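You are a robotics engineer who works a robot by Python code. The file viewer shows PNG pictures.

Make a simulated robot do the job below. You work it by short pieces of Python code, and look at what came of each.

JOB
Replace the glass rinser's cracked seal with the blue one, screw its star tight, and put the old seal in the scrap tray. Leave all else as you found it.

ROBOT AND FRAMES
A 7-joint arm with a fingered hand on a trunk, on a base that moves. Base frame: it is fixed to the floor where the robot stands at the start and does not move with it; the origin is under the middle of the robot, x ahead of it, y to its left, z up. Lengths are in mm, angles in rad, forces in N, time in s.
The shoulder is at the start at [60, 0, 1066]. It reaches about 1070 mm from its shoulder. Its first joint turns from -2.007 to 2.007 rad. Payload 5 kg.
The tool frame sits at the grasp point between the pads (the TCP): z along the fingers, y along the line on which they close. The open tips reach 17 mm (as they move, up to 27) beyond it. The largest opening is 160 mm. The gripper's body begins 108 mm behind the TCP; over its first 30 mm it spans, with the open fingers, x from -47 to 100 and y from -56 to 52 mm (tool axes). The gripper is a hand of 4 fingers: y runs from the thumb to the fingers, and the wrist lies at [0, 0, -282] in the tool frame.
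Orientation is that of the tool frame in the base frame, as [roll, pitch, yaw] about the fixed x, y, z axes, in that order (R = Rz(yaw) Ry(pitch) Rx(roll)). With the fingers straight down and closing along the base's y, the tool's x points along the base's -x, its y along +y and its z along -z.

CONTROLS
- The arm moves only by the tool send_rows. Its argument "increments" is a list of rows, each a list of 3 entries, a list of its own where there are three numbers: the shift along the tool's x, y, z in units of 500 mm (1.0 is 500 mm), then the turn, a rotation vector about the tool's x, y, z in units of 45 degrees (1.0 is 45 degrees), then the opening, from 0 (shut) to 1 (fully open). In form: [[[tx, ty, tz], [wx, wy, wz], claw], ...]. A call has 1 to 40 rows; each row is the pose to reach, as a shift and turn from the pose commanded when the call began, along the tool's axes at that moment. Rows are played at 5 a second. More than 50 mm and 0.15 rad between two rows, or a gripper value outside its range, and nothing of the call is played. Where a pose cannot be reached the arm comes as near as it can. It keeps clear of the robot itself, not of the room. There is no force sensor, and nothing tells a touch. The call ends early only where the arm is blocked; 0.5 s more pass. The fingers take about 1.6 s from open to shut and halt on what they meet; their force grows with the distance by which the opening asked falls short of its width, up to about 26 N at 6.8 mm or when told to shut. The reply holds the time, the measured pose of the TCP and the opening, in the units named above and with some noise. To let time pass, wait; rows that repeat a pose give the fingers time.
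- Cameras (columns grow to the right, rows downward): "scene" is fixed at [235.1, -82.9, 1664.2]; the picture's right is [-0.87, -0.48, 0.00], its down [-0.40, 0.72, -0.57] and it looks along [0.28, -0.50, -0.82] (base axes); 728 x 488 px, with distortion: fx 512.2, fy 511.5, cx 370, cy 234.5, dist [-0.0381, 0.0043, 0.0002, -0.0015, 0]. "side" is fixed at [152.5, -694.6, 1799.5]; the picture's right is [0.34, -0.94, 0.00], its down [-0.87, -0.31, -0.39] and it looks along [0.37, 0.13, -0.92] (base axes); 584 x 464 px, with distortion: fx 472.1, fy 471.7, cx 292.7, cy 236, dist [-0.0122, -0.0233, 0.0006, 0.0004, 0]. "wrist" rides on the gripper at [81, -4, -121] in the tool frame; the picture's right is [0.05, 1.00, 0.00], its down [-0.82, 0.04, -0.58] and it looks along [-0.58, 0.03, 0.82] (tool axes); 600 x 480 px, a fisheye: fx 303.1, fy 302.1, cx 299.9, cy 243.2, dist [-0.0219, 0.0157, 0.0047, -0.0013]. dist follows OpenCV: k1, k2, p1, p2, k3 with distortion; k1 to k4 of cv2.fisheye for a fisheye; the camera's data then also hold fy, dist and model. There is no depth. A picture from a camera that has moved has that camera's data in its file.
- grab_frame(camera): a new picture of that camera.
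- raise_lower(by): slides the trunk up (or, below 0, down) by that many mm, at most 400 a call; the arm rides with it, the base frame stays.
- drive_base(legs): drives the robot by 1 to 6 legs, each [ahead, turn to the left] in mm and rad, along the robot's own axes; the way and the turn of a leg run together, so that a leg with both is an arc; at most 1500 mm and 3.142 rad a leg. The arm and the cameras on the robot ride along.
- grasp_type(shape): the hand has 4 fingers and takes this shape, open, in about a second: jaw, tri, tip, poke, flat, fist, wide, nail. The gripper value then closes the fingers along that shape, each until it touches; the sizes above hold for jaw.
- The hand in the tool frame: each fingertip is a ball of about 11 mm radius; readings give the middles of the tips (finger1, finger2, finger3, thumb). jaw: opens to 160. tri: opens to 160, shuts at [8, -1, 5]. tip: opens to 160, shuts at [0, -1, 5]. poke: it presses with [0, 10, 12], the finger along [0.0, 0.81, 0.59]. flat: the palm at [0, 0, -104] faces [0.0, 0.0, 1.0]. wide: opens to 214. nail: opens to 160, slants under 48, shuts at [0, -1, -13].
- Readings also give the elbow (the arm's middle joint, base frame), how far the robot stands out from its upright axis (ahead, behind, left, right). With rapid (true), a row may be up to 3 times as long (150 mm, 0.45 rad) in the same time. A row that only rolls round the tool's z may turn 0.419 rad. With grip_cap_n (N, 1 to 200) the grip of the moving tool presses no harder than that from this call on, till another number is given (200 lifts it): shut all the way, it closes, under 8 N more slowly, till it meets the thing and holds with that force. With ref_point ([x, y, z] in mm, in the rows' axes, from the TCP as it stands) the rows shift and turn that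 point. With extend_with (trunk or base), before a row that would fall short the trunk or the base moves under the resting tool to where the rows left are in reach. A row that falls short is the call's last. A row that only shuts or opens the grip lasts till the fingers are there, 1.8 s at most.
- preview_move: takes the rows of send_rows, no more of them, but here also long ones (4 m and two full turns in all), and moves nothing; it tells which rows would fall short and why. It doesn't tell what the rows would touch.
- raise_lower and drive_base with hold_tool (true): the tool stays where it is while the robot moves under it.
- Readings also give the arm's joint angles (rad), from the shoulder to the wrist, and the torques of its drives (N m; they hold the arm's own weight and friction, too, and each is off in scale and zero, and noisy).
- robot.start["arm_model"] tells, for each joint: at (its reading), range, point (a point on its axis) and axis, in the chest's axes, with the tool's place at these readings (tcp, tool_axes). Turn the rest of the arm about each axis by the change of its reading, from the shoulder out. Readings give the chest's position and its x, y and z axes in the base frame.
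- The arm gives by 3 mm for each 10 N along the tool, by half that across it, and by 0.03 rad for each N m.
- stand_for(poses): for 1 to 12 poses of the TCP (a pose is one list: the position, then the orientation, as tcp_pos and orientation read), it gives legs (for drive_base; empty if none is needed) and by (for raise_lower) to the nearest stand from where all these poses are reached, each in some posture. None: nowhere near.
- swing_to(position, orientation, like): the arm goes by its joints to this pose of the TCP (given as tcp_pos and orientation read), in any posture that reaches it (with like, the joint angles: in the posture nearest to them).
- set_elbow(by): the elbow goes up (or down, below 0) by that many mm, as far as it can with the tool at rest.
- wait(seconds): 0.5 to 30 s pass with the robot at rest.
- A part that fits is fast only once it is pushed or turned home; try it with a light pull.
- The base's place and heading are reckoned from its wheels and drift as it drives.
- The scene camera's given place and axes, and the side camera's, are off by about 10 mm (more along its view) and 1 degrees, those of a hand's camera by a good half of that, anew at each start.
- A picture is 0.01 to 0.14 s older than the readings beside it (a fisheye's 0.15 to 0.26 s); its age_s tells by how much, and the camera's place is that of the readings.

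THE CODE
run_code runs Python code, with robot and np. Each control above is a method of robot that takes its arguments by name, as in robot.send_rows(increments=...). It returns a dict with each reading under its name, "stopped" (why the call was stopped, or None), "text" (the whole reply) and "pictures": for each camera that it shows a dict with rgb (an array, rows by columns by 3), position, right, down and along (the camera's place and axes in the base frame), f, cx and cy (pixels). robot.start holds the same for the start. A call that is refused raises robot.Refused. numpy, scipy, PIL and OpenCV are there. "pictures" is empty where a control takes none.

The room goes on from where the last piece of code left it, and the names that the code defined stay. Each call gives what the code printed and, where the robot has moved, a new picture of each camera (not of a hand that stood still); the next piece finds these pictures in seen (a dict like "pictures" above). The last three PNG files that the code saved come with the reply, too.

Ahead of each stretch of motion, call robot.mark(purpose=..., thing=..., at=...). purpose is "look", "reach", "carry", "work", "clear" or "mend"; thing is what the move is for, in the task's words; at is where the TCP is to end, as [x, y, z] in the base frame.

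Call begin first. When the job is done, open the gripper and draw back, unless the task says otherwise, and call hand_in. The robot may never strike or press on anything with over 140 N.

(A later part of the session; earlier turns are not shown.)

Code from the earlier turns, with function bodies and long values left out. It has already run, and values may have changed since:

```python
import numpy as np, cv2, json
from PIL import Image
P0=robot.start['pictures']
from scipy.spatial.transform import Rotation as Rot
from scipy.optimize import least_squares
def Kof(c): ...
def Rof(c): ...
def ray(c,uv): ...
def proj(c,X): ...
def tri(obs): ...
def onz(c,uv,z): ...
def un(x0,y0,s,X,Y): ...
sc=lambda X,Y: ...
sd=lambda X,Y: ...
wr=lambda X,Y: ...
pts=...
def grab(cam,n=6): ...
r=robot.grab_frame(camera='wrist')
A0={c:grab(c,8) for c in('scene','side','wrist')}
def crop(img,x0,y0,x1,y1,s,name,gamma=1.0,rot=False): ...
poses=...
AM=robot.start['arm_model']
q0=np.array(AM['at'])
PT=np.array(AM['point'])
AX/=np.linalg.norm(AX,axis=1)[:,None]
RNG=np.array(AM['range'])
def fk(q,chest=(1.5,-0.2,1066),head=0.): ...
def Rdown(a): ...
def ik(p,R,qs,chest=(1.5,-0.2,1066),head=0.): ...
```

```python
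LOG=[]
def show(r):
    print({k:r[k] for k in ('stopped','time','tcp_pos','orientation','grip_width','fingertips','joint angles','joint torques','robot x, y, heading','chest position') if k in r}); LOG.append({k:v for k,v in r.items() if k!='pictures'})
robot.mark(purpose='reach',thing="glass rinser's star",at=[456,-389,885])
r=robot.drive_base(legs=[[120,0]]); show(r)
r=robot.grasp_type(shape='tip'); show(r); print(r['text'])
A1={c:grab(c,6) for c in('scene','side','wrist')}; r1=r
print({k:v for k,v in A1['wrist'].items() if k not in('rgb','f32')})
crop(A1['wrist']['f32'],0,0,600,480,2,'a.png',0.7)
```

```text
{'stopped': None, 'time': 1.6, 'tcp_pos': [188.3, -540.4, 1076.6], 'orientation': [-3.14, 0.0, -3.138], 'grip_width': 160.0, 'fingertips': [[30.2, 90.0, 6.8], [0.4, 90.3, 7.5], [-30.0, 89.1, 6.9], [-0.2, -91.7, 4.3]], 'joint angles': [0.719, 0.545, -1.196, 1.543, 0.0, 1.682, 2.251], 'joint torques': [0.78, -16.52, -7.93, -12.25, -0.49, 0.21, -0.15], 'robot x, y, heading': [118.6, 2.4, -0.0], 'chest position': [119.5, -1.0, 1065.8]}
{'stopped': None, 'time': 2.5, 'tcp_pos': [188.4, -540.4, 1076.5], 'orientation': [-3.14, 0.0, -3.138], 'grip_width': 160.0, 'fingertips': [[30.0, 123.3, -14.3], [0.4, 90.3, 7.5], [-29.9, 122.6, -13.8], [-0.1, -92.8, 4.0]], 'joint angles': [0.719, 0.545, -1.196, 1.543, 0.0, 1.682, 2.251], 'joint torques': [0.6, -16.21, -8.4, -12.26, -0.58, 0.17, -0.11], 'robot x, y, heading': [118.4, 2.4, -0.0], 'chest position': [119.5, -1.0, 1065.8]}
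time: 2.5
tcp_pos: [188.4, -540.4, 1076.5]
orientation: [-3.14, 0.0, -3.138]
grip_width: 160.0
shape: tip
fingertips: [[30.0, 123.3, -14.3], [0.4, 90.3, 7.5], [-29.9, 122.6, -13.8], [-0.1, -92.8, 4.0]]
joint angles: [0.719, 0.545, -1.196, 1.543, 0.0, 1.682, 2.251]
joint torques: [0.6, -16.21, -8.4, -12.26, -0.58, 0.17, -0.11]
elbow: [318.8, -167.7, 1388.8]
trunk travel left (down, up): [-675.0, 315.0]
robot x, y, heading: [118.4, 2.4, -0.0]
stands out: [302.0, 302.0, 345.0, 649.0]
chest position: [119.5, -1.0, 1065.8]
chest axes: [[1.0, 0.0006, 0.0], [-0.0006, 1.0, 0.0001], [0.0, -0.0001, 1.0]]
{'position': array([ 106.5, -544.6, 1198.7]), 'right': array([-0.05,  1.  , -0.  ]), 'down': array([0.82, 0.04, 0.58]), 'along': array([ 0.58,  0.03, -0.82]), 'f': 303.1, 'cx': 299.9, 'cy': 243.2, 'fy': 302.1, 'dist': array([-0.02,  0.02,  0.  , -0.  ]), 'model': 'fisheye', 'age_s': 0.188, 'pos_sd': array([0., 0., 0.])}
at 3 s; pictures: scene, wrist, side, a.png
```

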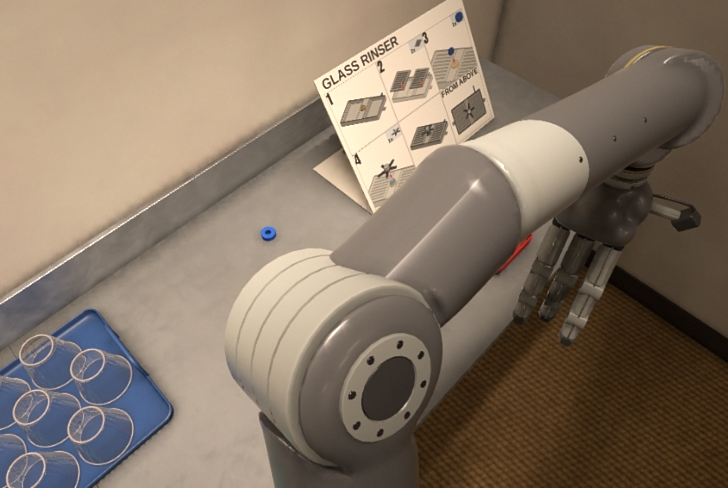

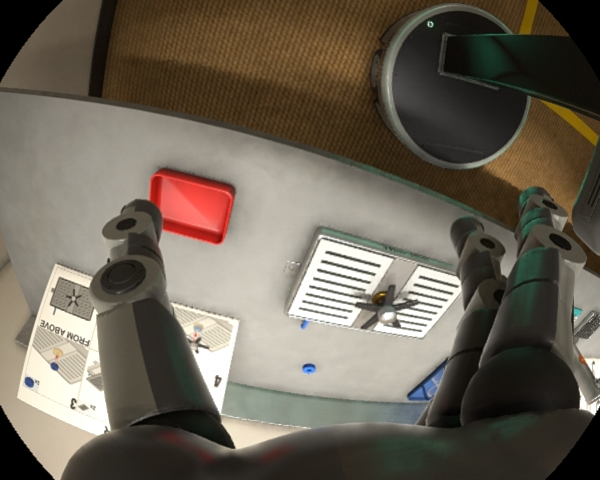

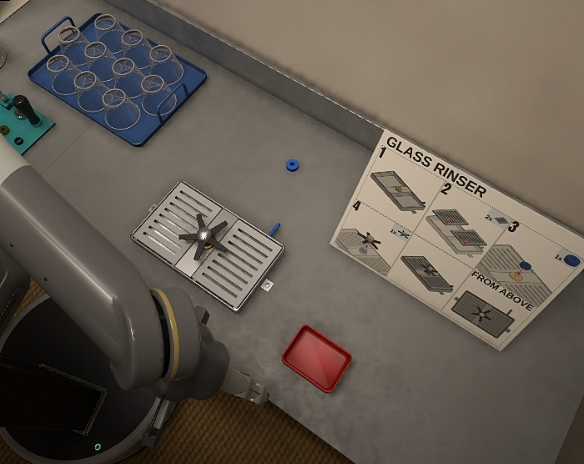

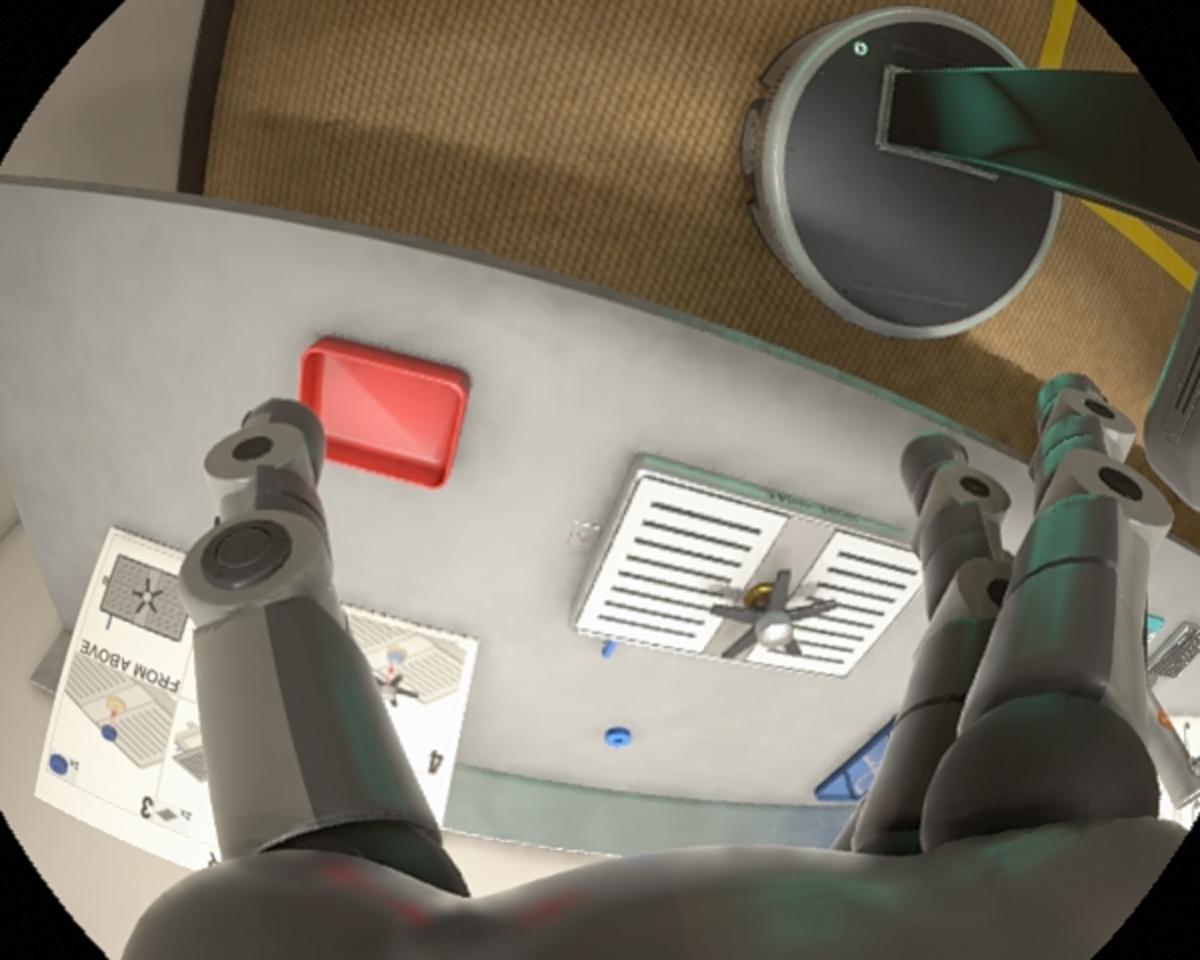

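```python
from scipy.spatial.transform import Slerp
def Rrpy(o): return Rot.from_euler('xyz',o).as_matrix()
CMD={'p':np.array([188.35,-540.4,1076.55]),'R':Rrpy([-3.1405,0,-3.139]),'g':1.0}
def rows_of(poses):
    rows=[]
    for p,R,g in poses:
        d=CMD['R'].T@(np.array(p)-CMD['p']); w=Rot.from_matrix(CMD['R'].T@R).as_rotvec()
        rows.append([[float(v) for v in d/500],[float(v) for v in w/(np.pi/4)],float(np.clip(g,0,1))])
    return rows
def play(poses,**kw):
    r=robot.send_rows(increments=rows_of(poses),**kw); show(r)
    if r['stopped'] is None:
        CMD['p'],CMD['R'],CMD['g']=np.array(poses[-1][0],float),poses[-1][1],poses[-1][2]
    else: print('STOPPED',r['text'])
    Rm=Rrpy(r['orientation']); print('err pos',np.array(r['tcp_pos'])-CMD['p'],'err rot(deg,world)',np.degrees(Rot.from_matrix(Rm@CMD['R'].T).as_rotvec()))
    return r
def ease(n): 
    t=np.arange(1,n+1)/n; return t*t*(3-2*t)
def line(p,R,g,n,p0=None,R0=None,g0=None,smooth=True):
    p0=CMD['p'] if p0 is None else np.array(p0,float); R0=CMD['R'] if R0 is None else R0; g0=CMD['g'] if g0 is None else g0
    w=Rot.from_matrix(R0.T@R).as_rotvec(); s=ease(n) if smooth else np.arange(1,n+1)/n
    return [(p0+(np.array(p,float)-p0)*t,R0@Rot.from_rotvec(w*t).as_matrix(),g0+(g-g0)*t) for t in s]
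def bez(ctrl,R,g,n,R0=None,g0=None):
    from math import comb
    C=[CMD['p']]+[np.array(c,float) for c in ctrl]; m=len(C)-1
    R0=CMD['R'] if R0 is None else R0; g0=CMD['g'] if g0 is None else g0
    w=Rot.from_matrix(R0.T@R).as_rotvec()
    tt=np.linspace(0,1,400); B=np.array([sum(comb(m,k)*t**k*(1-t)**(m-k)*C[k] for k in range(m+1)) for t in tt])
    L=np.r_[0,np.cumsum(np.linalg.norm(np.diff(B,axis=0),axis=1))]; L/=L[-1]
    return [(np.array([np.interp(s,L,B[:,k]) for k in range(3)]),R0@Rot.from_rotvec(w*s).as_matrix(),g0+(g-g0)*s) for s in ease(n)]
poses=bez([(400,-420,1060),(457.5,-388.6,965)],Rdown(182.5),70/160,12)
pv=robot.preview_move(increments=rows_of(poses)); print(pv['text'])
r2=play(poses)
A2={c:grab(c,6) for c in('scene','side','wrist')}
crop(A2['wrist']['f32'],100,40,500,360,3,'a.png',0.8)
```

```text
every row is in reach
fingertips at the last pose, as now bent (base frame): [[422.0, -268.0, 979.0], [454.0, -300.0, 958.0], [482.0, -265.0, 979.0], [461.0, -482.0, 961.0]]
{'stopped': None, 'time': 5.4, 'tcp_pos': [456.6, -388.5, 964.2], 'orientation': [3.137, -0.002, -3.102], 'grip_width': 65.7, 'fingertips': [[30.0, 120.8, -10.2], [-0.1, 41.4, 6.2], [-29.9, 120.5, -11.4], [0.1, -46.5, 4.2]], 'joint angles': [-0.103, 0.665, -1.393, 1.922, 0.309, 1.412, 2.714], 'joint torques': [0.15, -14.28, -10.28, -10.34, -0.42, 0.17, -0.09], 'robot x, y, heading': [118.4, 2.4, -0.0], 'chest position': [119.0, -1.5, 1064.6]}
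err pos [-0.9  0.1 -0.8] err rot(deg,world) [ 0.26  0.13 -0.23]
at 5 s; pictures: scene, wrist, side, a.png
```

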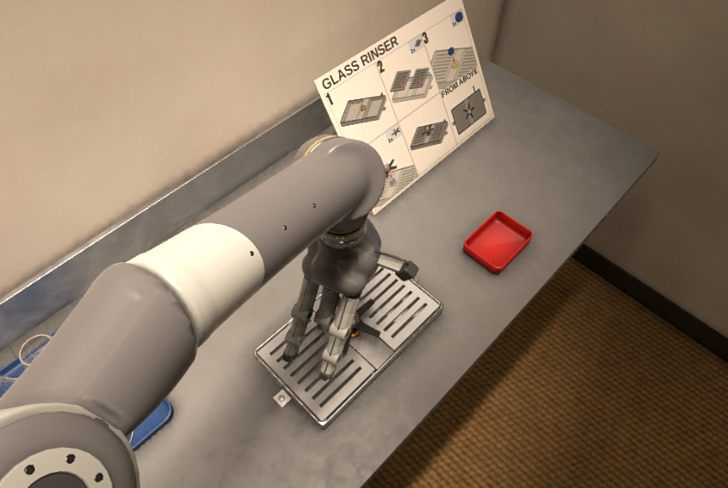

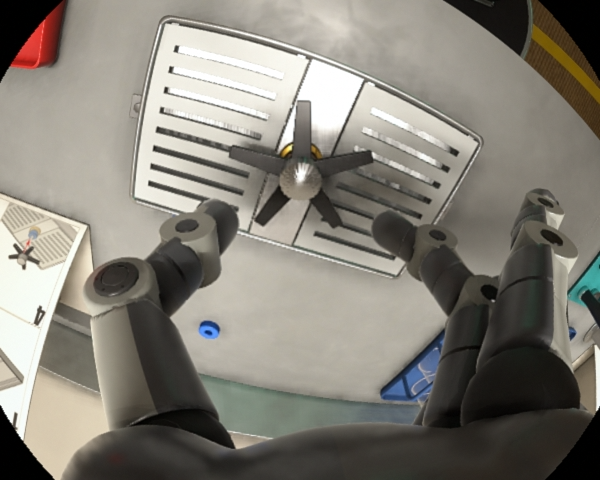

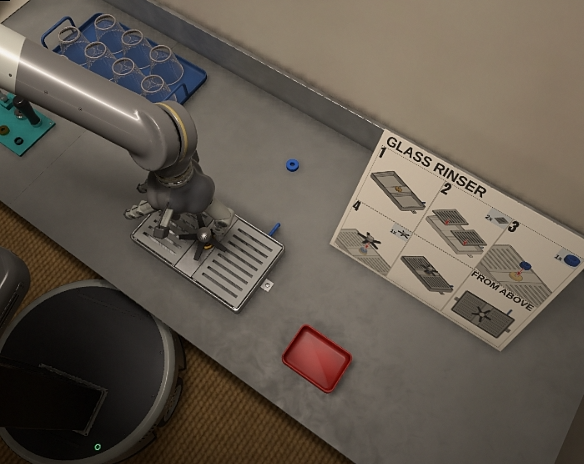

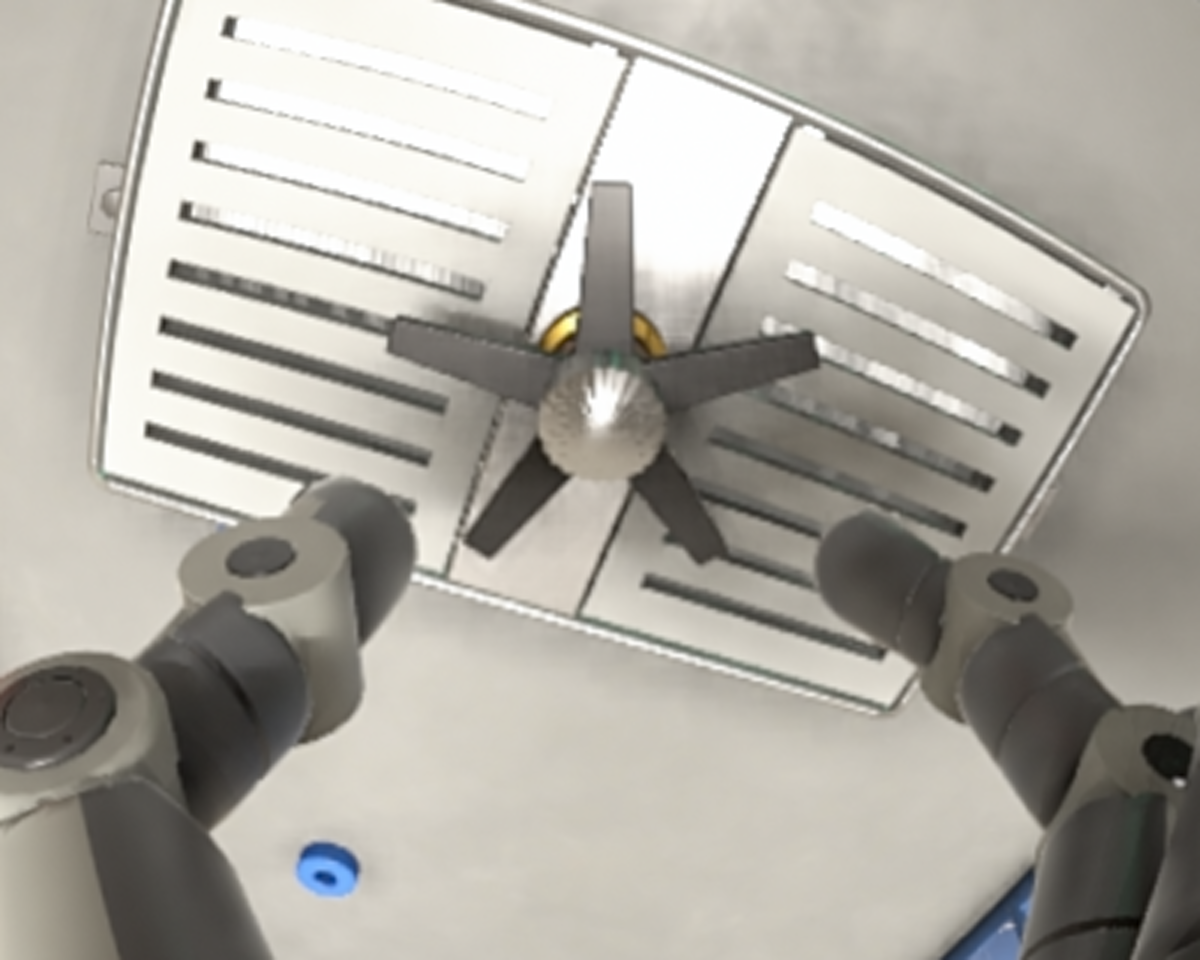

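```python
np.set_printoptions(precision=3,suppress=True,linewidth=150)
for A,r in((A0,robot.start),(A1,r1),(A2,r2)):
    c=A['wrist'];Rm=Rrpy(r['orientation']); print(Rm.T@(c['position']-np.array(r['tcp_pos'])), (Rof(c)@Rm).ravel(), fk(np.array(r['joint angles']),np.array(r['chest position']))[0]-r['tcp_pos'])
print(r2['pictures']['wrist']['position'],A2['wrist']['position'])
crop(A2['wrist']['f32'],220,90,385,240,7,'a.png',0.7)
crop(A2['wrist']['f32'],120,0,320,250,5,'b.png',1)
crop(A2['wrist']['f32'],290,50,490,290,5,'c.png',1)
```

```text
[  84.107   -4.558 -120.693] [ 0.051  0.999 -0.002 -0.815  0.04  -0.578 -0.577  0.031  0.816] [-0.772  0.937  0.838]
[  81.915   -4.1   -122.194] [ 0.049  0.999 -0.001 -0.815  0.039 -0.577 -0.577  0.029  0.816] [-1.572 -0.963 -0.162]
[  81.584   -3.926 -121.556] [ 0.053  0.999  0.001 -0.815  0.044 -0.578 -0.577  0.03   0.816] [ 0.389 -0.594 -0.003]
Traceback (most recent call last):
  File "code8", line 5, in <module>
    print(r2['pictures']['wrist']['position'],A2['wrist']['position'])
          ~~~~~~~~~~~~~~^^^^^^^^^
KeyError: 'wrist'
at 5 s; pictures: none, as the robot has not moved
```

```python
crop(A2['wrist']['f32'],220,90,385,240,7,'a.png',0.7)
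crop(A2['wrist']['f32'],120,0,320,250,5,'b.png',1)
crop(A2['wrist']['f32'],290,50,490,290,5,'c.png',1)
```

```text
at 5 s; pictures: a.png, b.png, c.png
```

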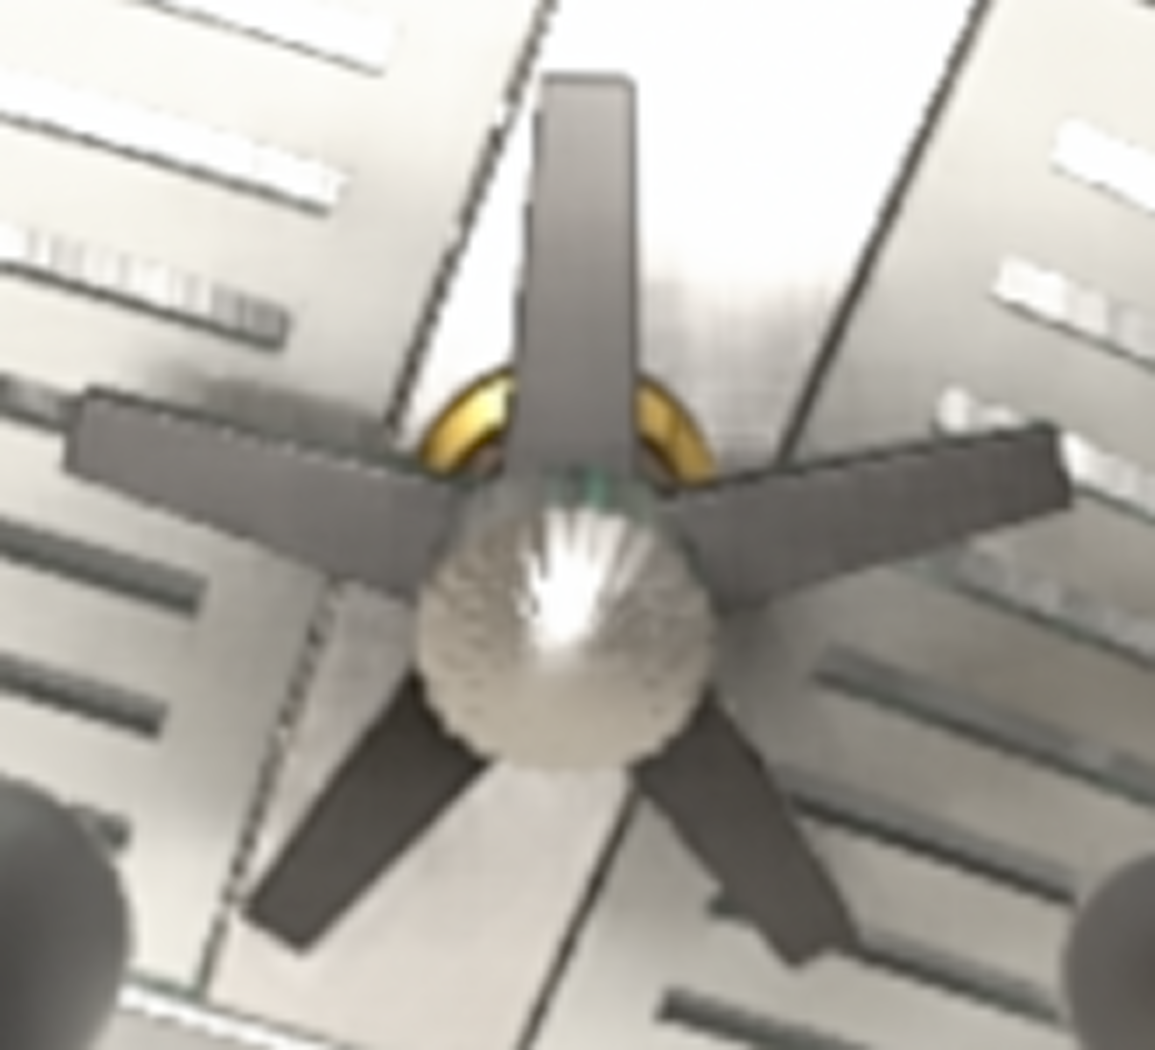

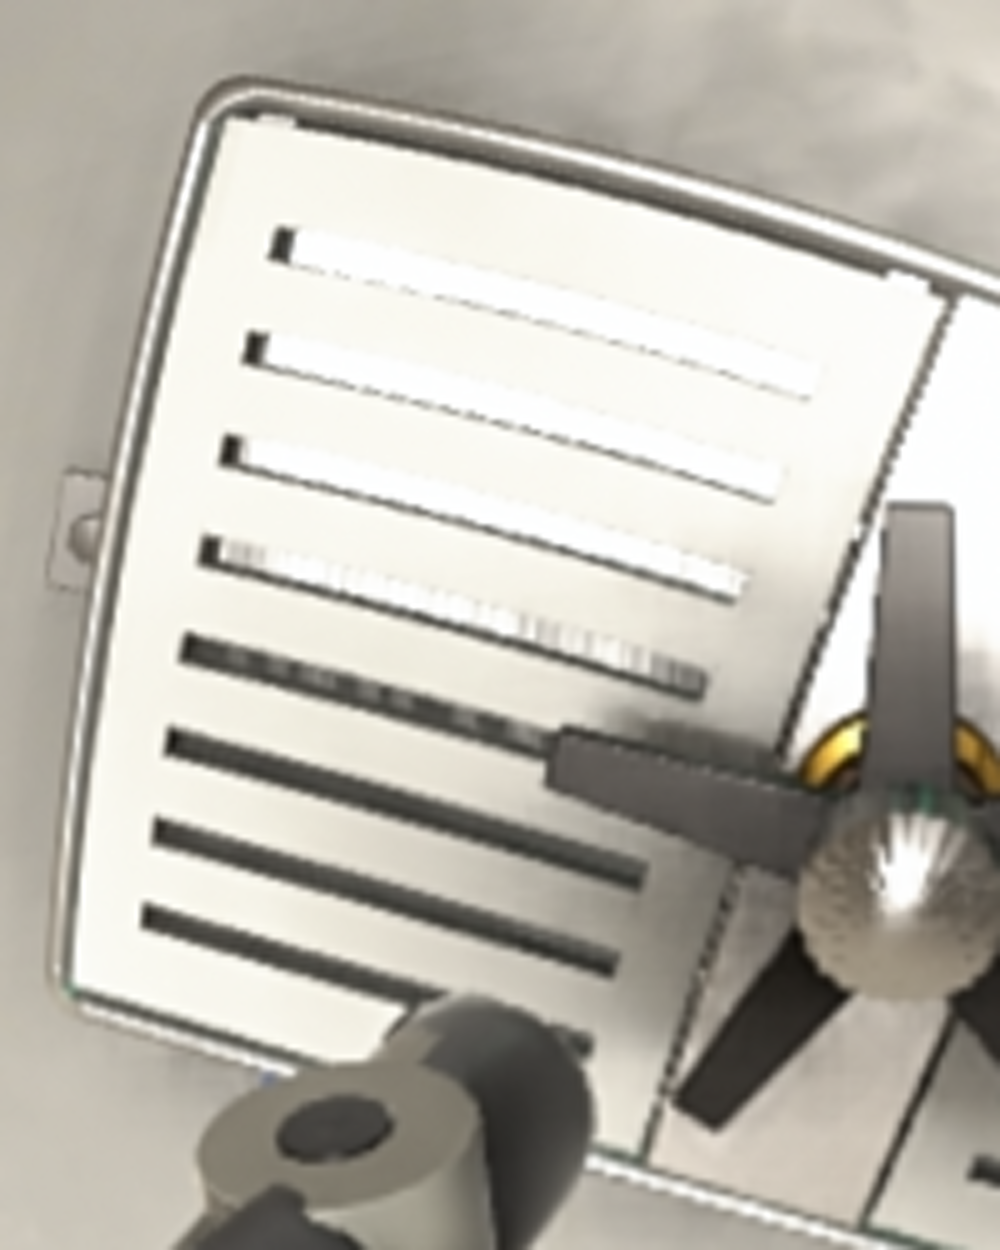

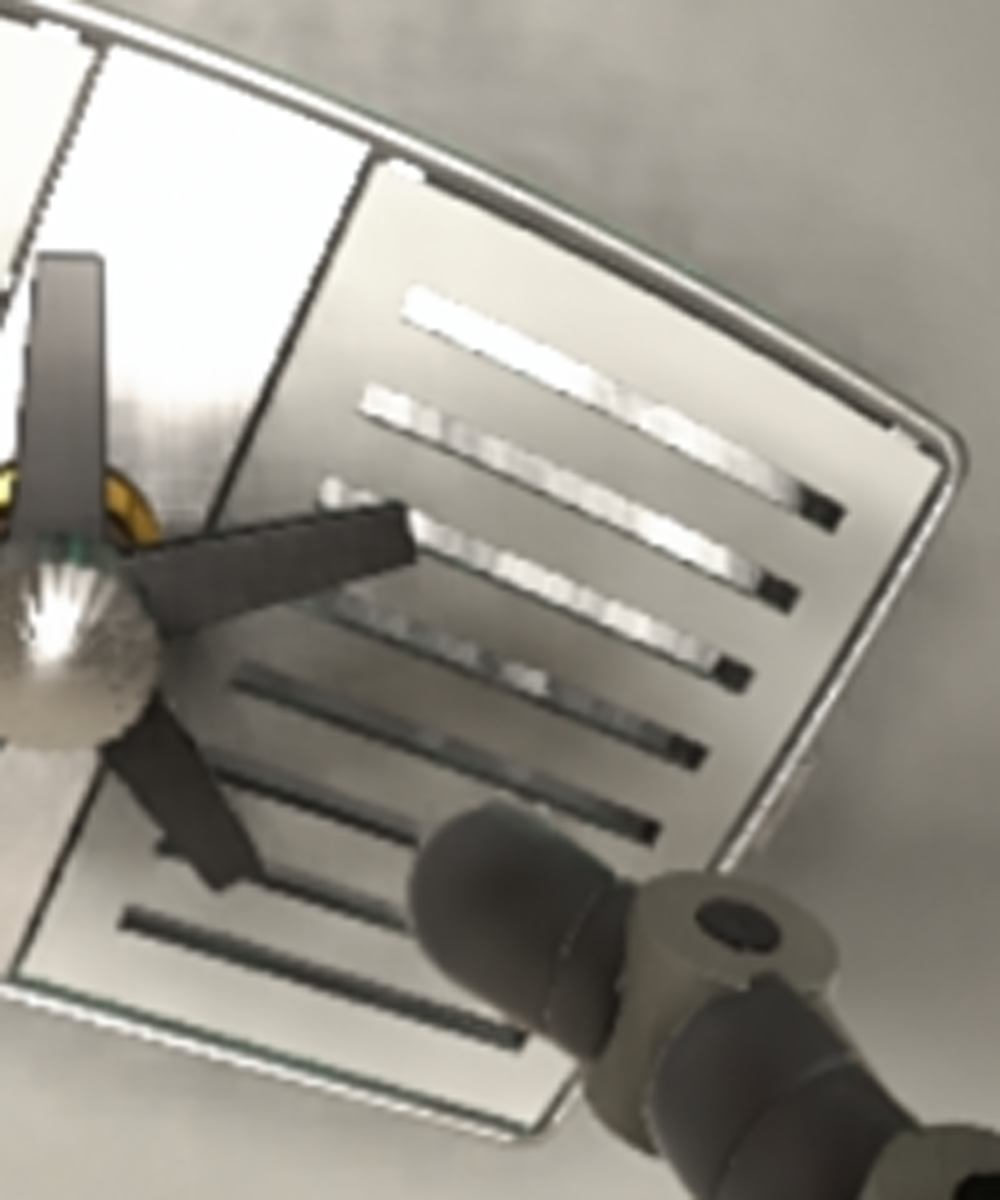

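```python
crop(A1['wrist']['f32'],280,220,480,380,6,'a.png',1)
a=crop(A2['wrist']['f32'],160,180,260,280,6,'t.png',0.6); b=crop(A2['wrist']['f32'],360,190,460,290,6,'t.png',0.6)
c=crop(A1['wrist']['f32'],90,180,190,280,6,'t.png',0.6); d=crop(A1['wrist']['f32'],430,190,530,290,6,'t.png',0.6)
Image.fromarray(np.vstack([np.hstack([a,b]),np.hstack([c,d])])).save('b.png')
import os; os.remove('t.png')
crop(A2['wrist']['f32'],185,305,235,355,14,'c.png',1)
```

```text
at 5 s; pictures: a.png, b.png, c.png
```

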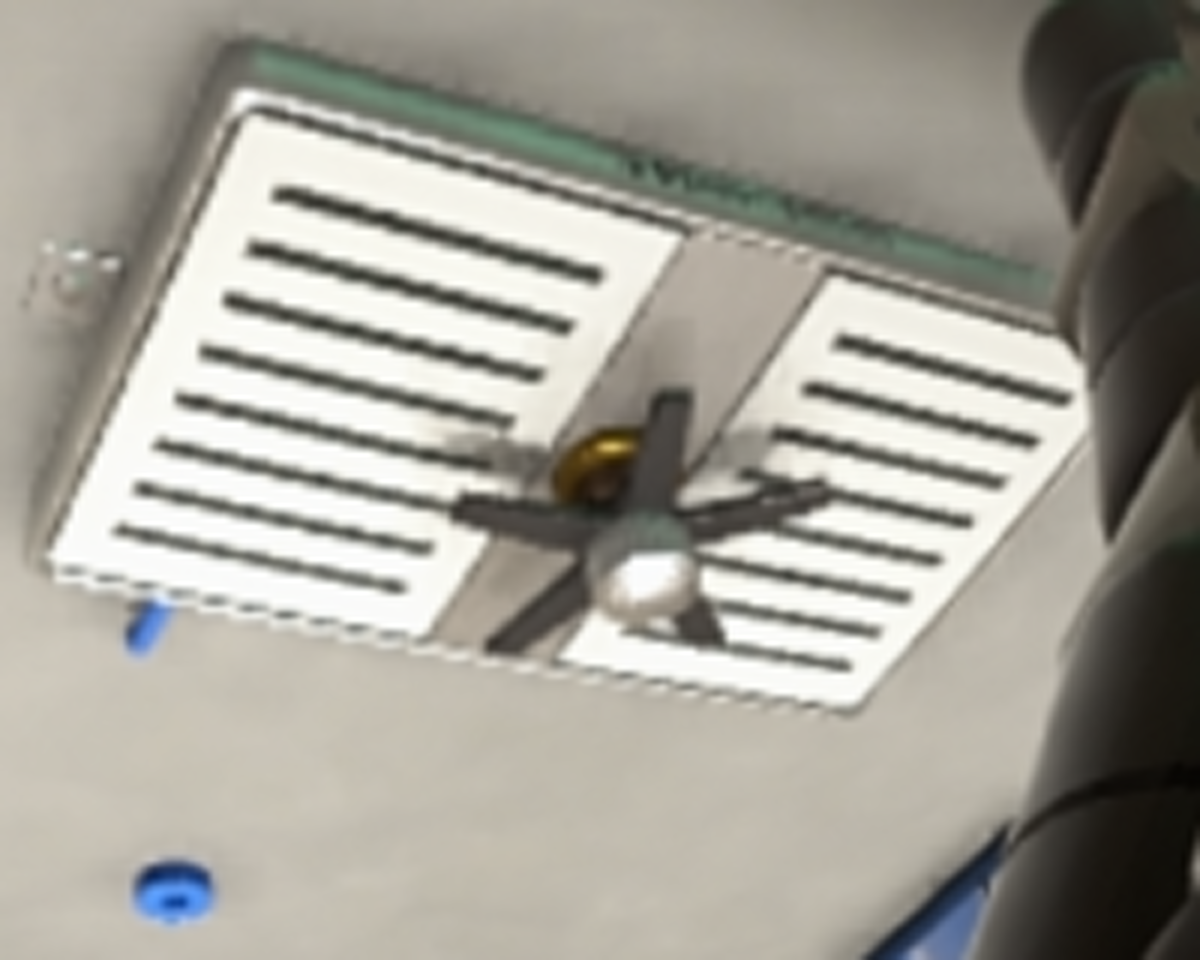

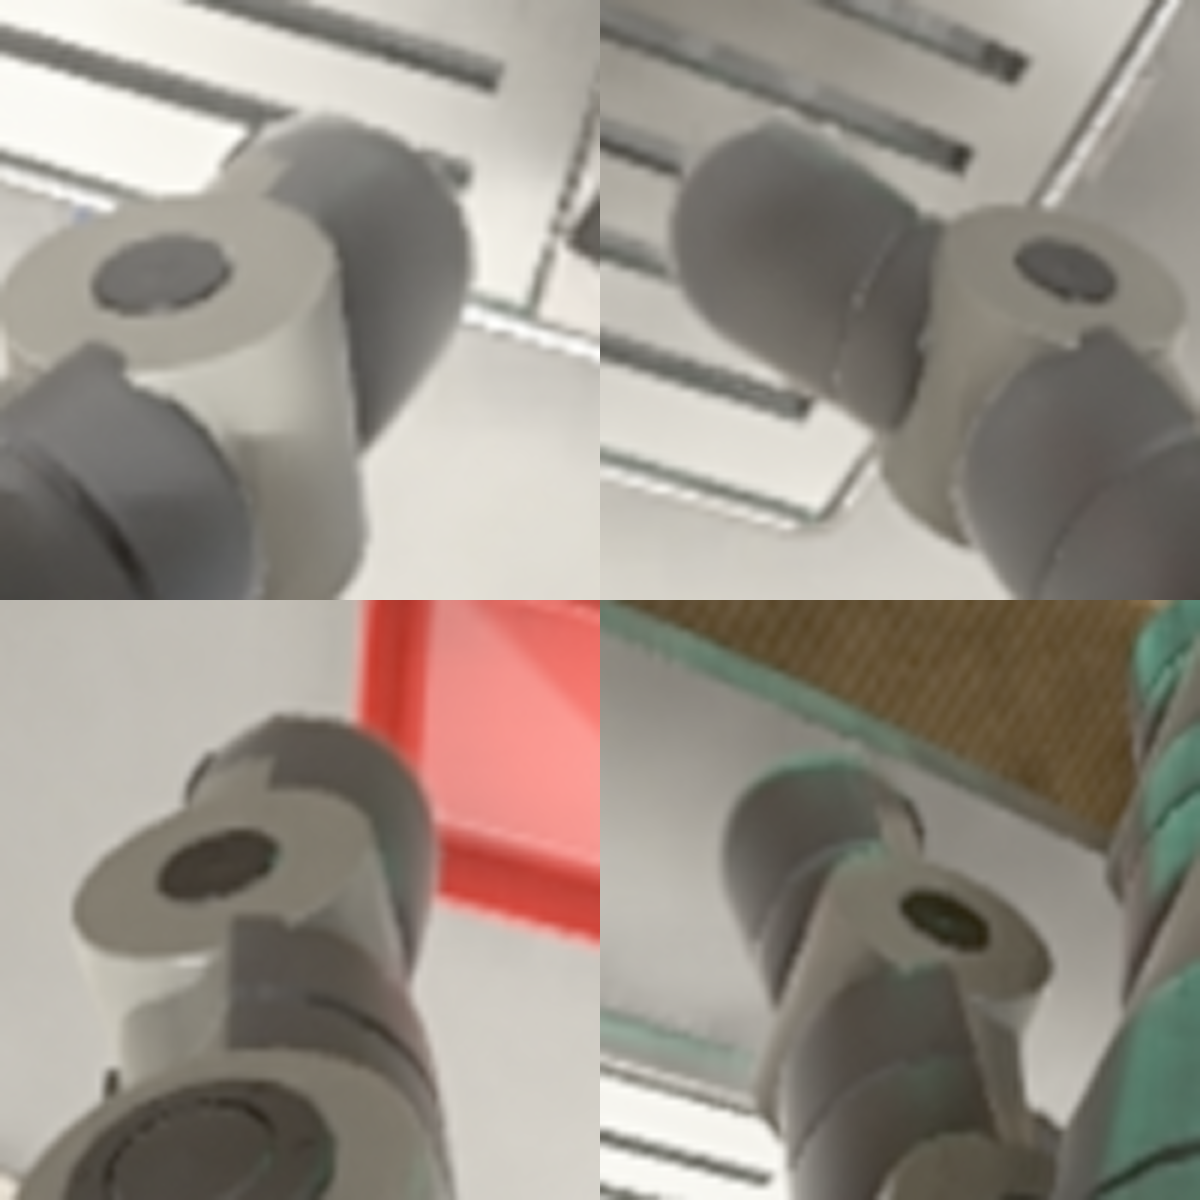

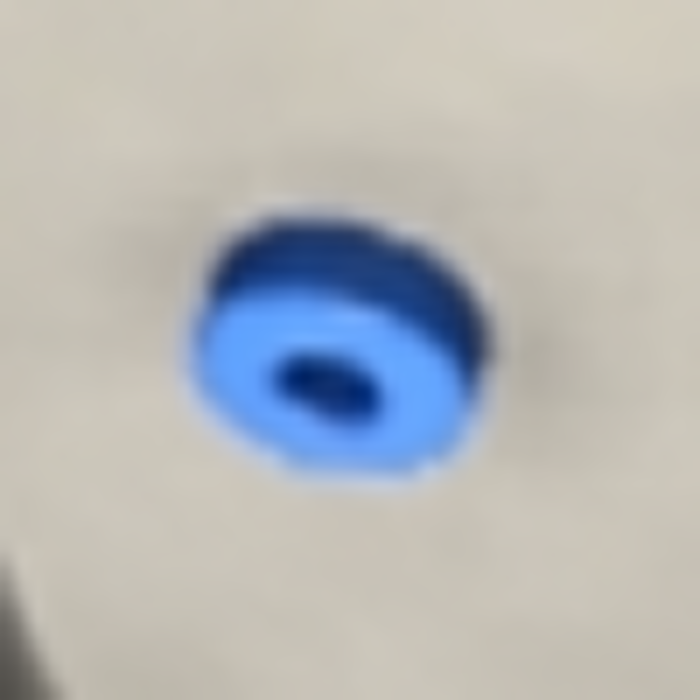

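```python
# observations: OBS[view]={name:(u,v)}
OBS={}
def add(view,box,d):
    OBS.setdefault(view,{}).update({k:un(*box,*v) for k,v in d.items()})
def sl(pre,d): return {f'{pre}{k}':v for k,v in d.items()}
add('w2',(120,0,5),{**sl('Ro',dict(enumerate([(273,244),(247,348),(223,450),(201,550),(182,647),(167,741),(154,830),(142,915)]))),**sl('Ri',{1:(778,484),2:(742,586),3:(705,684),5:(643,875),6:(615,965),7:(591,1047)})})
add('w2',(290,50,5),{**sl('Lo',{0:(840,520),1:(795,601),2:(748,680),3:(702,758),4:(657,833),7:(522,1040)}),**sl('Li',{0:(406,301),1:(362,396),2:(321,490),4:(236,674),7:(122,915)})})
add('w2',(220,90,7),{'T2':(587,80),'T3':(76,434),'T4':(273,931),'T0':(825,950),'T1':(1065,471)})
add('w2',(185,305,14),{'seal':(329,387)})
add('scene',(240,220,5),{**sl('Lo',{7:(153,671),6:(187,707),5:(221,743),4:(256,779),3:(292,817),2:(328,855),1:(364,893),0:(402,932)}),**sl('Li',{7:(353,497),4:(457,597),3:(493,632),1:(567,702),0:(605,737)}),
 **sl('Ri',{7:(508,362),6:(543,392),5:(578,424),3:(650,488),2:(686,519),1:(722,552),0:(760,585)}),**sl('Ro',{7:(682,213),6:(716,241),5:(751,269),4:(786,298),3:(822,327),2:(859,357),1:(895,387),0:(933,419)}),'seal':(141,62),'tabL':(209,890),'hose':(509,181)})
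add('scene',(310,285,13),{'T4':(343,140),'T3':(812,196),'T2':(897,637),'T1':(447,866),'T0':(98,535)})
add('side',(120,140,5),{**sl('Lo',{7:(301,257),6:(277,285),5:(251,314),4:(225,343),3:(198,372),2:(171,402),1:(144,433),0:(117,464)}),'Li7':(462,355),**sl('Ri',{7:(591,446),6:(567,477),5:(542,509),3:(491,570),2:(464,602),1:(438,634),0:(411,667)}),
 **sl('Ro',{7:(762,554),6:(739,586),5:(713,618),4:(688,652),3:(663,686),2:(638,718),1:(611,751),0:(585,787)}),'seal':(862,121),'tabR':(737,726),'hose':(793,422)})
add('side',(170,205,14),{'T4':(793,243),'T2':(364,762),'T1':(127,448),'T0':(402,132)})
add('w0',(270,270,6),{**sl('Ro',dict(enumerate([(291,229),(271,268),(250,306),(231,342),(211,377),(193,409),(175,440),(159,470)]))),**sl('Ri',{0:(578,284),1:(551,321),2:(526,356),7:(410,511)}),**sl('Li',{0:(784,324),1:(756,358)}),
 **sl('Lo',dict(enumerate([(999,357),(972,389),(942,421),(915,451),(887,480),(860,508),(833,534),(807,559)]))),'seal':(215,737),'hose':(182,543),'tabR':(122,266)})
add('w0',(335,320,14),{'T2':(570,212),'T4':(228,634),'T3':(128,405)})
add('w1',(280,220,6),{**sl('Ro',dict(enumerate([(273,192),(247,246),(223,299),(200,350),(176,398),(155,443),(134,487),(114,529)]))),**sl('Ri',{0:(604,276),1:(574,328),2:(543,377),3:(514,423),6:(434,549),7:(406,588)}),**sl('Li',{0:(834,341),1:(803,387),2:(773,433)}),
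 **sl('Lo',dict(enumerate([(1072,400),(1039,442),(1006,484),(974,523),(943,561),(912,598),(881,633),(852,666)]))),'seal':(175,902),'hose':(140,643),'T2':(673,400),'T4':(499,650),'T3':(457,512)})
# fingertip silhouettes (view, tip centre in the tool frame, which, points)
SIL=[('w2',(0.1,-46.5,4.2),0,[un(160,180,6,*p) for p in[(330,114),(390,135),(440,175),(465,225),(470,270),(460,315)]]),
     ('w2',(-0.1,41.4,6.2),1,[un(360,190,6,p[0]-600,p[1]) for p in[(775,120),(730,138),(690,175),(672,230),(682,285),(715,325)]]),
     ('w1',(-0.1,-92.8,4.0),0,[un(90,180,6,p[0],p[1]-600) for p in[(300,715),(360,728),(410,765),(434,820),(438,870)]]),
     ('w1',(0.4,90.3,7.5),1,[un(430,190,6,p[0]-600,p[1]-600) for p in[(830,755),(780,763),(740,795),(722,850),(728,895)]])]
def meanpose(A,r):
    c=A['wrist']; Rm=Rrpy(r['orientation']); Rc=Rof(c).T@RC0
    R=Rot.from_matrix([Rm,Rc]).mean().as_matrix()
    p=(np.array(r['tcp_pos'])+c['position']-R@PC0)/2
    return p,R
PC0=np.array([81.5,-4.1,-121.3]); 
u_,s_,v_=np.linalg.svd(np.array([[0.051,0.999,-0.001],[-0.815,0.041,-0.578],[-0.577,0.030,0.816]])); RC0=u_@v_
TP={'w0':meanpose(A0,robot.start),'w1':meanpose(A1,r1),'w2':meanpose(A2,r2)}
WC={k:v for k,v in A0['wrist'].items() if k not in('rgb','f32')}
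def mkcam(base,p,R): 
    c={k:v for k,v in base.items() if k not in('rgb','f32')}; c['position']=np.array(p); c['right'],c['down'],c['along']=R; return c
def wcam(p,R,m):
    Rc=RC0@Rot.from_rotvec(m[3:6]).as_matrix().T
    return mkcam(WC,p+R@(PC0+m[:3]),Rc@R.T)
FREE={'seal':[699,-493,840],'tabL':[488,-235,835],'tabR':[405,-542,833],'hose':[543,-516,838]}
def build():
    x={'mount':np.zeros(6),'scene':np.zeros(6),'side':np.zeros(6),'rin':np.array([448,-389,856,np.radians(-15.3),17,35,125,0,0,0,0]),'star':np.array([448,-389,883,np.radians(38.5),55]),'tipr':np.array([11.,11.]),'drift':np.zeros(3)}
    for v in TP: x['pose_'+v]=np.zeros(6)
    for k,v in FREE.items(): x['pt_'+k]=np.array(v,float)
    return x
def cams(x):
    C={}
    for n in('scene','side'):
        b=P0[n]; C[n]=mkcam(b,b['position']+x[n][:3],Rof(b)@Rot.from_rotvec(x[n][3:]).as_matrix().T)
    for v,(p,R) in TP.items():
        d=x['pose_'+v]; pp=p+d[:3]; RR=Rot.from_rotvec(d[3:]).as_matrix()@R
        if v=='w0': 
            Rz=Rot.from_euler('z',x['drift'][2]).as_matrix(); pp=Rz@pp+np.r_[x['drift'][:2],0]; RR=Rz@RR
        C[v]=wcam(pp,RR,x['mount']); C[v]['tp']=(pp,RR)
    return C
def point(x,n):
    if n[:2] in('Ro','Ri','Lo','Li'):
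        cx,cy,cz,a,pit,ui,uo,dLx,dLy,dRx,dRy=x['rin']; k=int(n[2]); s=1 if n[0]=='L' else -1
        lx=(k-3.5)*pit+(dLx if s>0 else dRx); ly=s*(uo if n[1]=='o' else ui)+(dLy if s>0 else dRy)
        return np.array([cx+lx*np.cos(a)-ly*np.sin(a),cy+lx*np.sin(a)+ly*np.cos(a),cz])
    if n[0]=='T' and n[1].isdigit():
        cx,cy,cz,a,rr=x['star']; a=a+int(n[1])*2*np.pi/5; return np.array([cx+rr*np.cos(a),cy+rr*np.sin(a),cz])
    return x['pt_'+n]
EXTRA=[]
def resid(x,verbose=False):
    C=cams(x); out=[]
    for v,o in OBS.items():
        e=proj(C[v],[point(x,n) for n in o])-np.array(list(o.values())); out.append(e.ravel()/0.35)
        if verbose: print(v,'rms',np.sqrt((e**2).mean()).round(2),{n:ee.round(1).tolist() for n,ee in zip(o,e) if np.abs(ee).max()>0.8})
    ct=wcam(np.zeros(3),np.eye(3),x['mount'])
    for v,c,w,ps in SIL:
        e=[]
        for uv in ps:
            o,d=ray(ct,uv); e.append(np.linalg.norm(np.cross(np.array(c)-o,d))-x['tipr'][w])
        out.append(np.array(e)/1.0)
        if verbose: print('sil',v,w,np.round(e,1))
    out+=[x['mount']/np.r_[4,4,4,.008,.008,.008],x['scene']/np.r_[8,8,8,.014,.014,.014],x['side']/np.r_[8,8,8,.014,.014,.014],x['rin'][7:]/0.7,(x['tipr']-11)/0.7,x['drift']/np.r_[2,2,.003]]
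    for v in TP: out.append(x['pose_'+v]/np.r_[.6,.6,.6,.002,.002,.002])
    for f in EXTRA: out.append(np.atleast_1d(f(x,C)))
    return np.concatenate(out)
def solve(x0):
    keys=list(x0); sz=[len(x0[k]) for k in keys]; ix=np.r_[0,np.cumsum(sz)]
    unp=lambda v:{k:v[ix[i]:ix[i+1]] for i,k in enumerate(keys)}
    s=least_squares(lambda v:resid(unp(v)),np.concatenate([x0[k] for k in keys]),x_scale='jac',loss='soft_l1',f_scale=2.)
    cov=np.linalg.pinv(s.jac.T@s.jac); return unp(s.x),unp(np.sqrt(np.diag(cov)))
X,SD=solve(build()); resid(X,True)
for k in X: print(k,X[k],'+-',SD[k])
print(np.degrees(X['star'][3]))
```

```text
w2 rms 0.26 {}
scene rms 0.16 {}
side rms 0.22 {}
w0 rms 0.17 {}
w1 rms 0.2 {}
sil w2 0 [ 1.1 -0.6 -1.4 -1.7 -1.6 -1.2]
sil w2 1 [ 0.2 -0.4 -0.5 -0.4 -0.   0.2]
sil w1 0 [0.7 0.8 1.3 1.5 1.9]
sil w1 1 [-0.3 -0.5 -0.4 -0.1  0.3]
mount [-2.268 -5.142 -3.332  0.003  0.006  0.   ] +- [0.703 0.716 1.238 0.002 0.002 0.003]
scene [-2.863  5.564  4.119 -0.007 -0.018  0.011] +- [3.723 3.368 3.03  0.004 0.004 0.003]
side [-6.245  2.71   0.146 -0.008 -0.011 -0.004] +- [4.367 4.203 3.762 0.004 0.005 0.003]
rin [ 462.071 -392.561  847.186   -0.26    18.023   37.646  128.91     0.041   -0.      -0.041   -0.   ] +- [1.166 0.988 1.668 0.003 0.058 0.513 0.618 0.505 0.7   0.505 0.7  ]
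star [ 462.418 -392.45   876.082    0.683   55.304] +- [1.045 0.84  1.653 0.003 0.208]
tipr [11.353  9.64 ] +- [0.496 0.541]
drift [ 0.224 -0.339 -0.   ] +- [1.298 1.175 0.002]
pose_w0 [ 0.02  -0.03  -0.174  0.002 -0.    -0.   ] +- [0.584 0.582 0.553 0.002 0.002 0.002]
pose_w1 [-0.081 -0.257 -0.681 -0.001  0.    -0.001] +- [0.558 0.564 0.612 0.002 0.002 0.002]
pose_w2 [0.11  0.242 0.943 0.001 0.001 0.001] +- [0.582 0.585 0.692 0.002 0.002 0.002]
pt_seal [ 720.77  -498.725  832.502] +- [2.01  1.259 2.094]
pt_tabL [ 411.512 -182.639 1110.544] +- [1.487 1.583 0.492]
pt_tabR [ 422.438 -547.495  815.828] +- [1.644 1.056 2.375]
pt_hose [ 560.863 -521.967  831.181] +- [1.533 1.015 1.985]
39.1082670253177
at 5 s; pictures: none, as the robot has not moved
```

```python
robot.mark(purpose='reach',thing="glass rinser's star",at=[472,-391,879])
r3=play(line((471.8,-391,908),Rdown(183.1),68/160,5))
A3={c:grab(c,6) for c in('scene','side','wrist')}
TP['w3']=meanpose(A3,r3); X['pose_w3']=np.zeros(6)
C=cams(X)
def overlay(img,cam,pts,box,name,gamma=1.0,lines=()):
    x0,y0,x1,y1,s=box; im=crop(img,x0,y0,x1,y1,s,name,gamma).copy()
    f=lambda uv:(int(round((uv[0]-x0+.5)*s-.5)),int(round((uv[1]-y0+.5)*s-.5)))
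    for n,p in pts.items():
        q=f(proj(cam,p)[0]); cv2.circle(im,q,2,(255,0,0),-1); cv2.putText(im,n,(q[0]+5,q[1]-5),0,.4,(255,0,0),1)
    for L in lines:
        for uv in proj(cam,L): cv2.circle(im,f(uv),1,(255,0,255),-1)
    Image.fromarray(im).save(name)
names=[f'{a}{k}' for a in('Ro','Ri','Lo','Li') for k in range(8)]+[f'T{k}' for k in range(5)]+['seal']
overlay(A3['wrist']['f32'],C['w3'],{n:point(X,n) for n in names},(170,80,450,330,4),'a.png',0.8)
overlay(A3['wrist']['f32'],C['w3'],{n:point(X,n) for n in names},(60,0,310,280,4),'b.png')
overlay(A3['wrist']['f32'],C['w3'],{n:point(X,n) for n in names},(290,50,560,330,4),'c.png')
```

```text
{'stopped': None, 'time': 6.9, 'tcp_pos': [472.0, -391.9, 907.8], 'orientation': [3.141, 0.002, -3.092], 'grip_width': 67.9, 'fingertips': [[30.5, 122.6, -12.4], [-0.4, 44.9, 6.7], [-30.4, 122.8, -13.6], [0.1, -46.5, 4.2]], 'joint angles': [-0.044, 0.757, -1.293, 1.948, 0.463, 1.312, 2.693], 'joint torques': [0.31, -16.32, -10.85, -9.83, -0.56, 0.31, -0.11], 'robot x, y, heading': [118.4, 2.4, -0.0], 'chest position': [119.1, -1.5, 1064.6]}
err pos [ 0.2 -0.9 -0.2] err rot(deg,world) [ 0.04  -0.113 -0.259]
at 7 s; pictures: scene, wrist, side, a.png, b.png, c.png
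```

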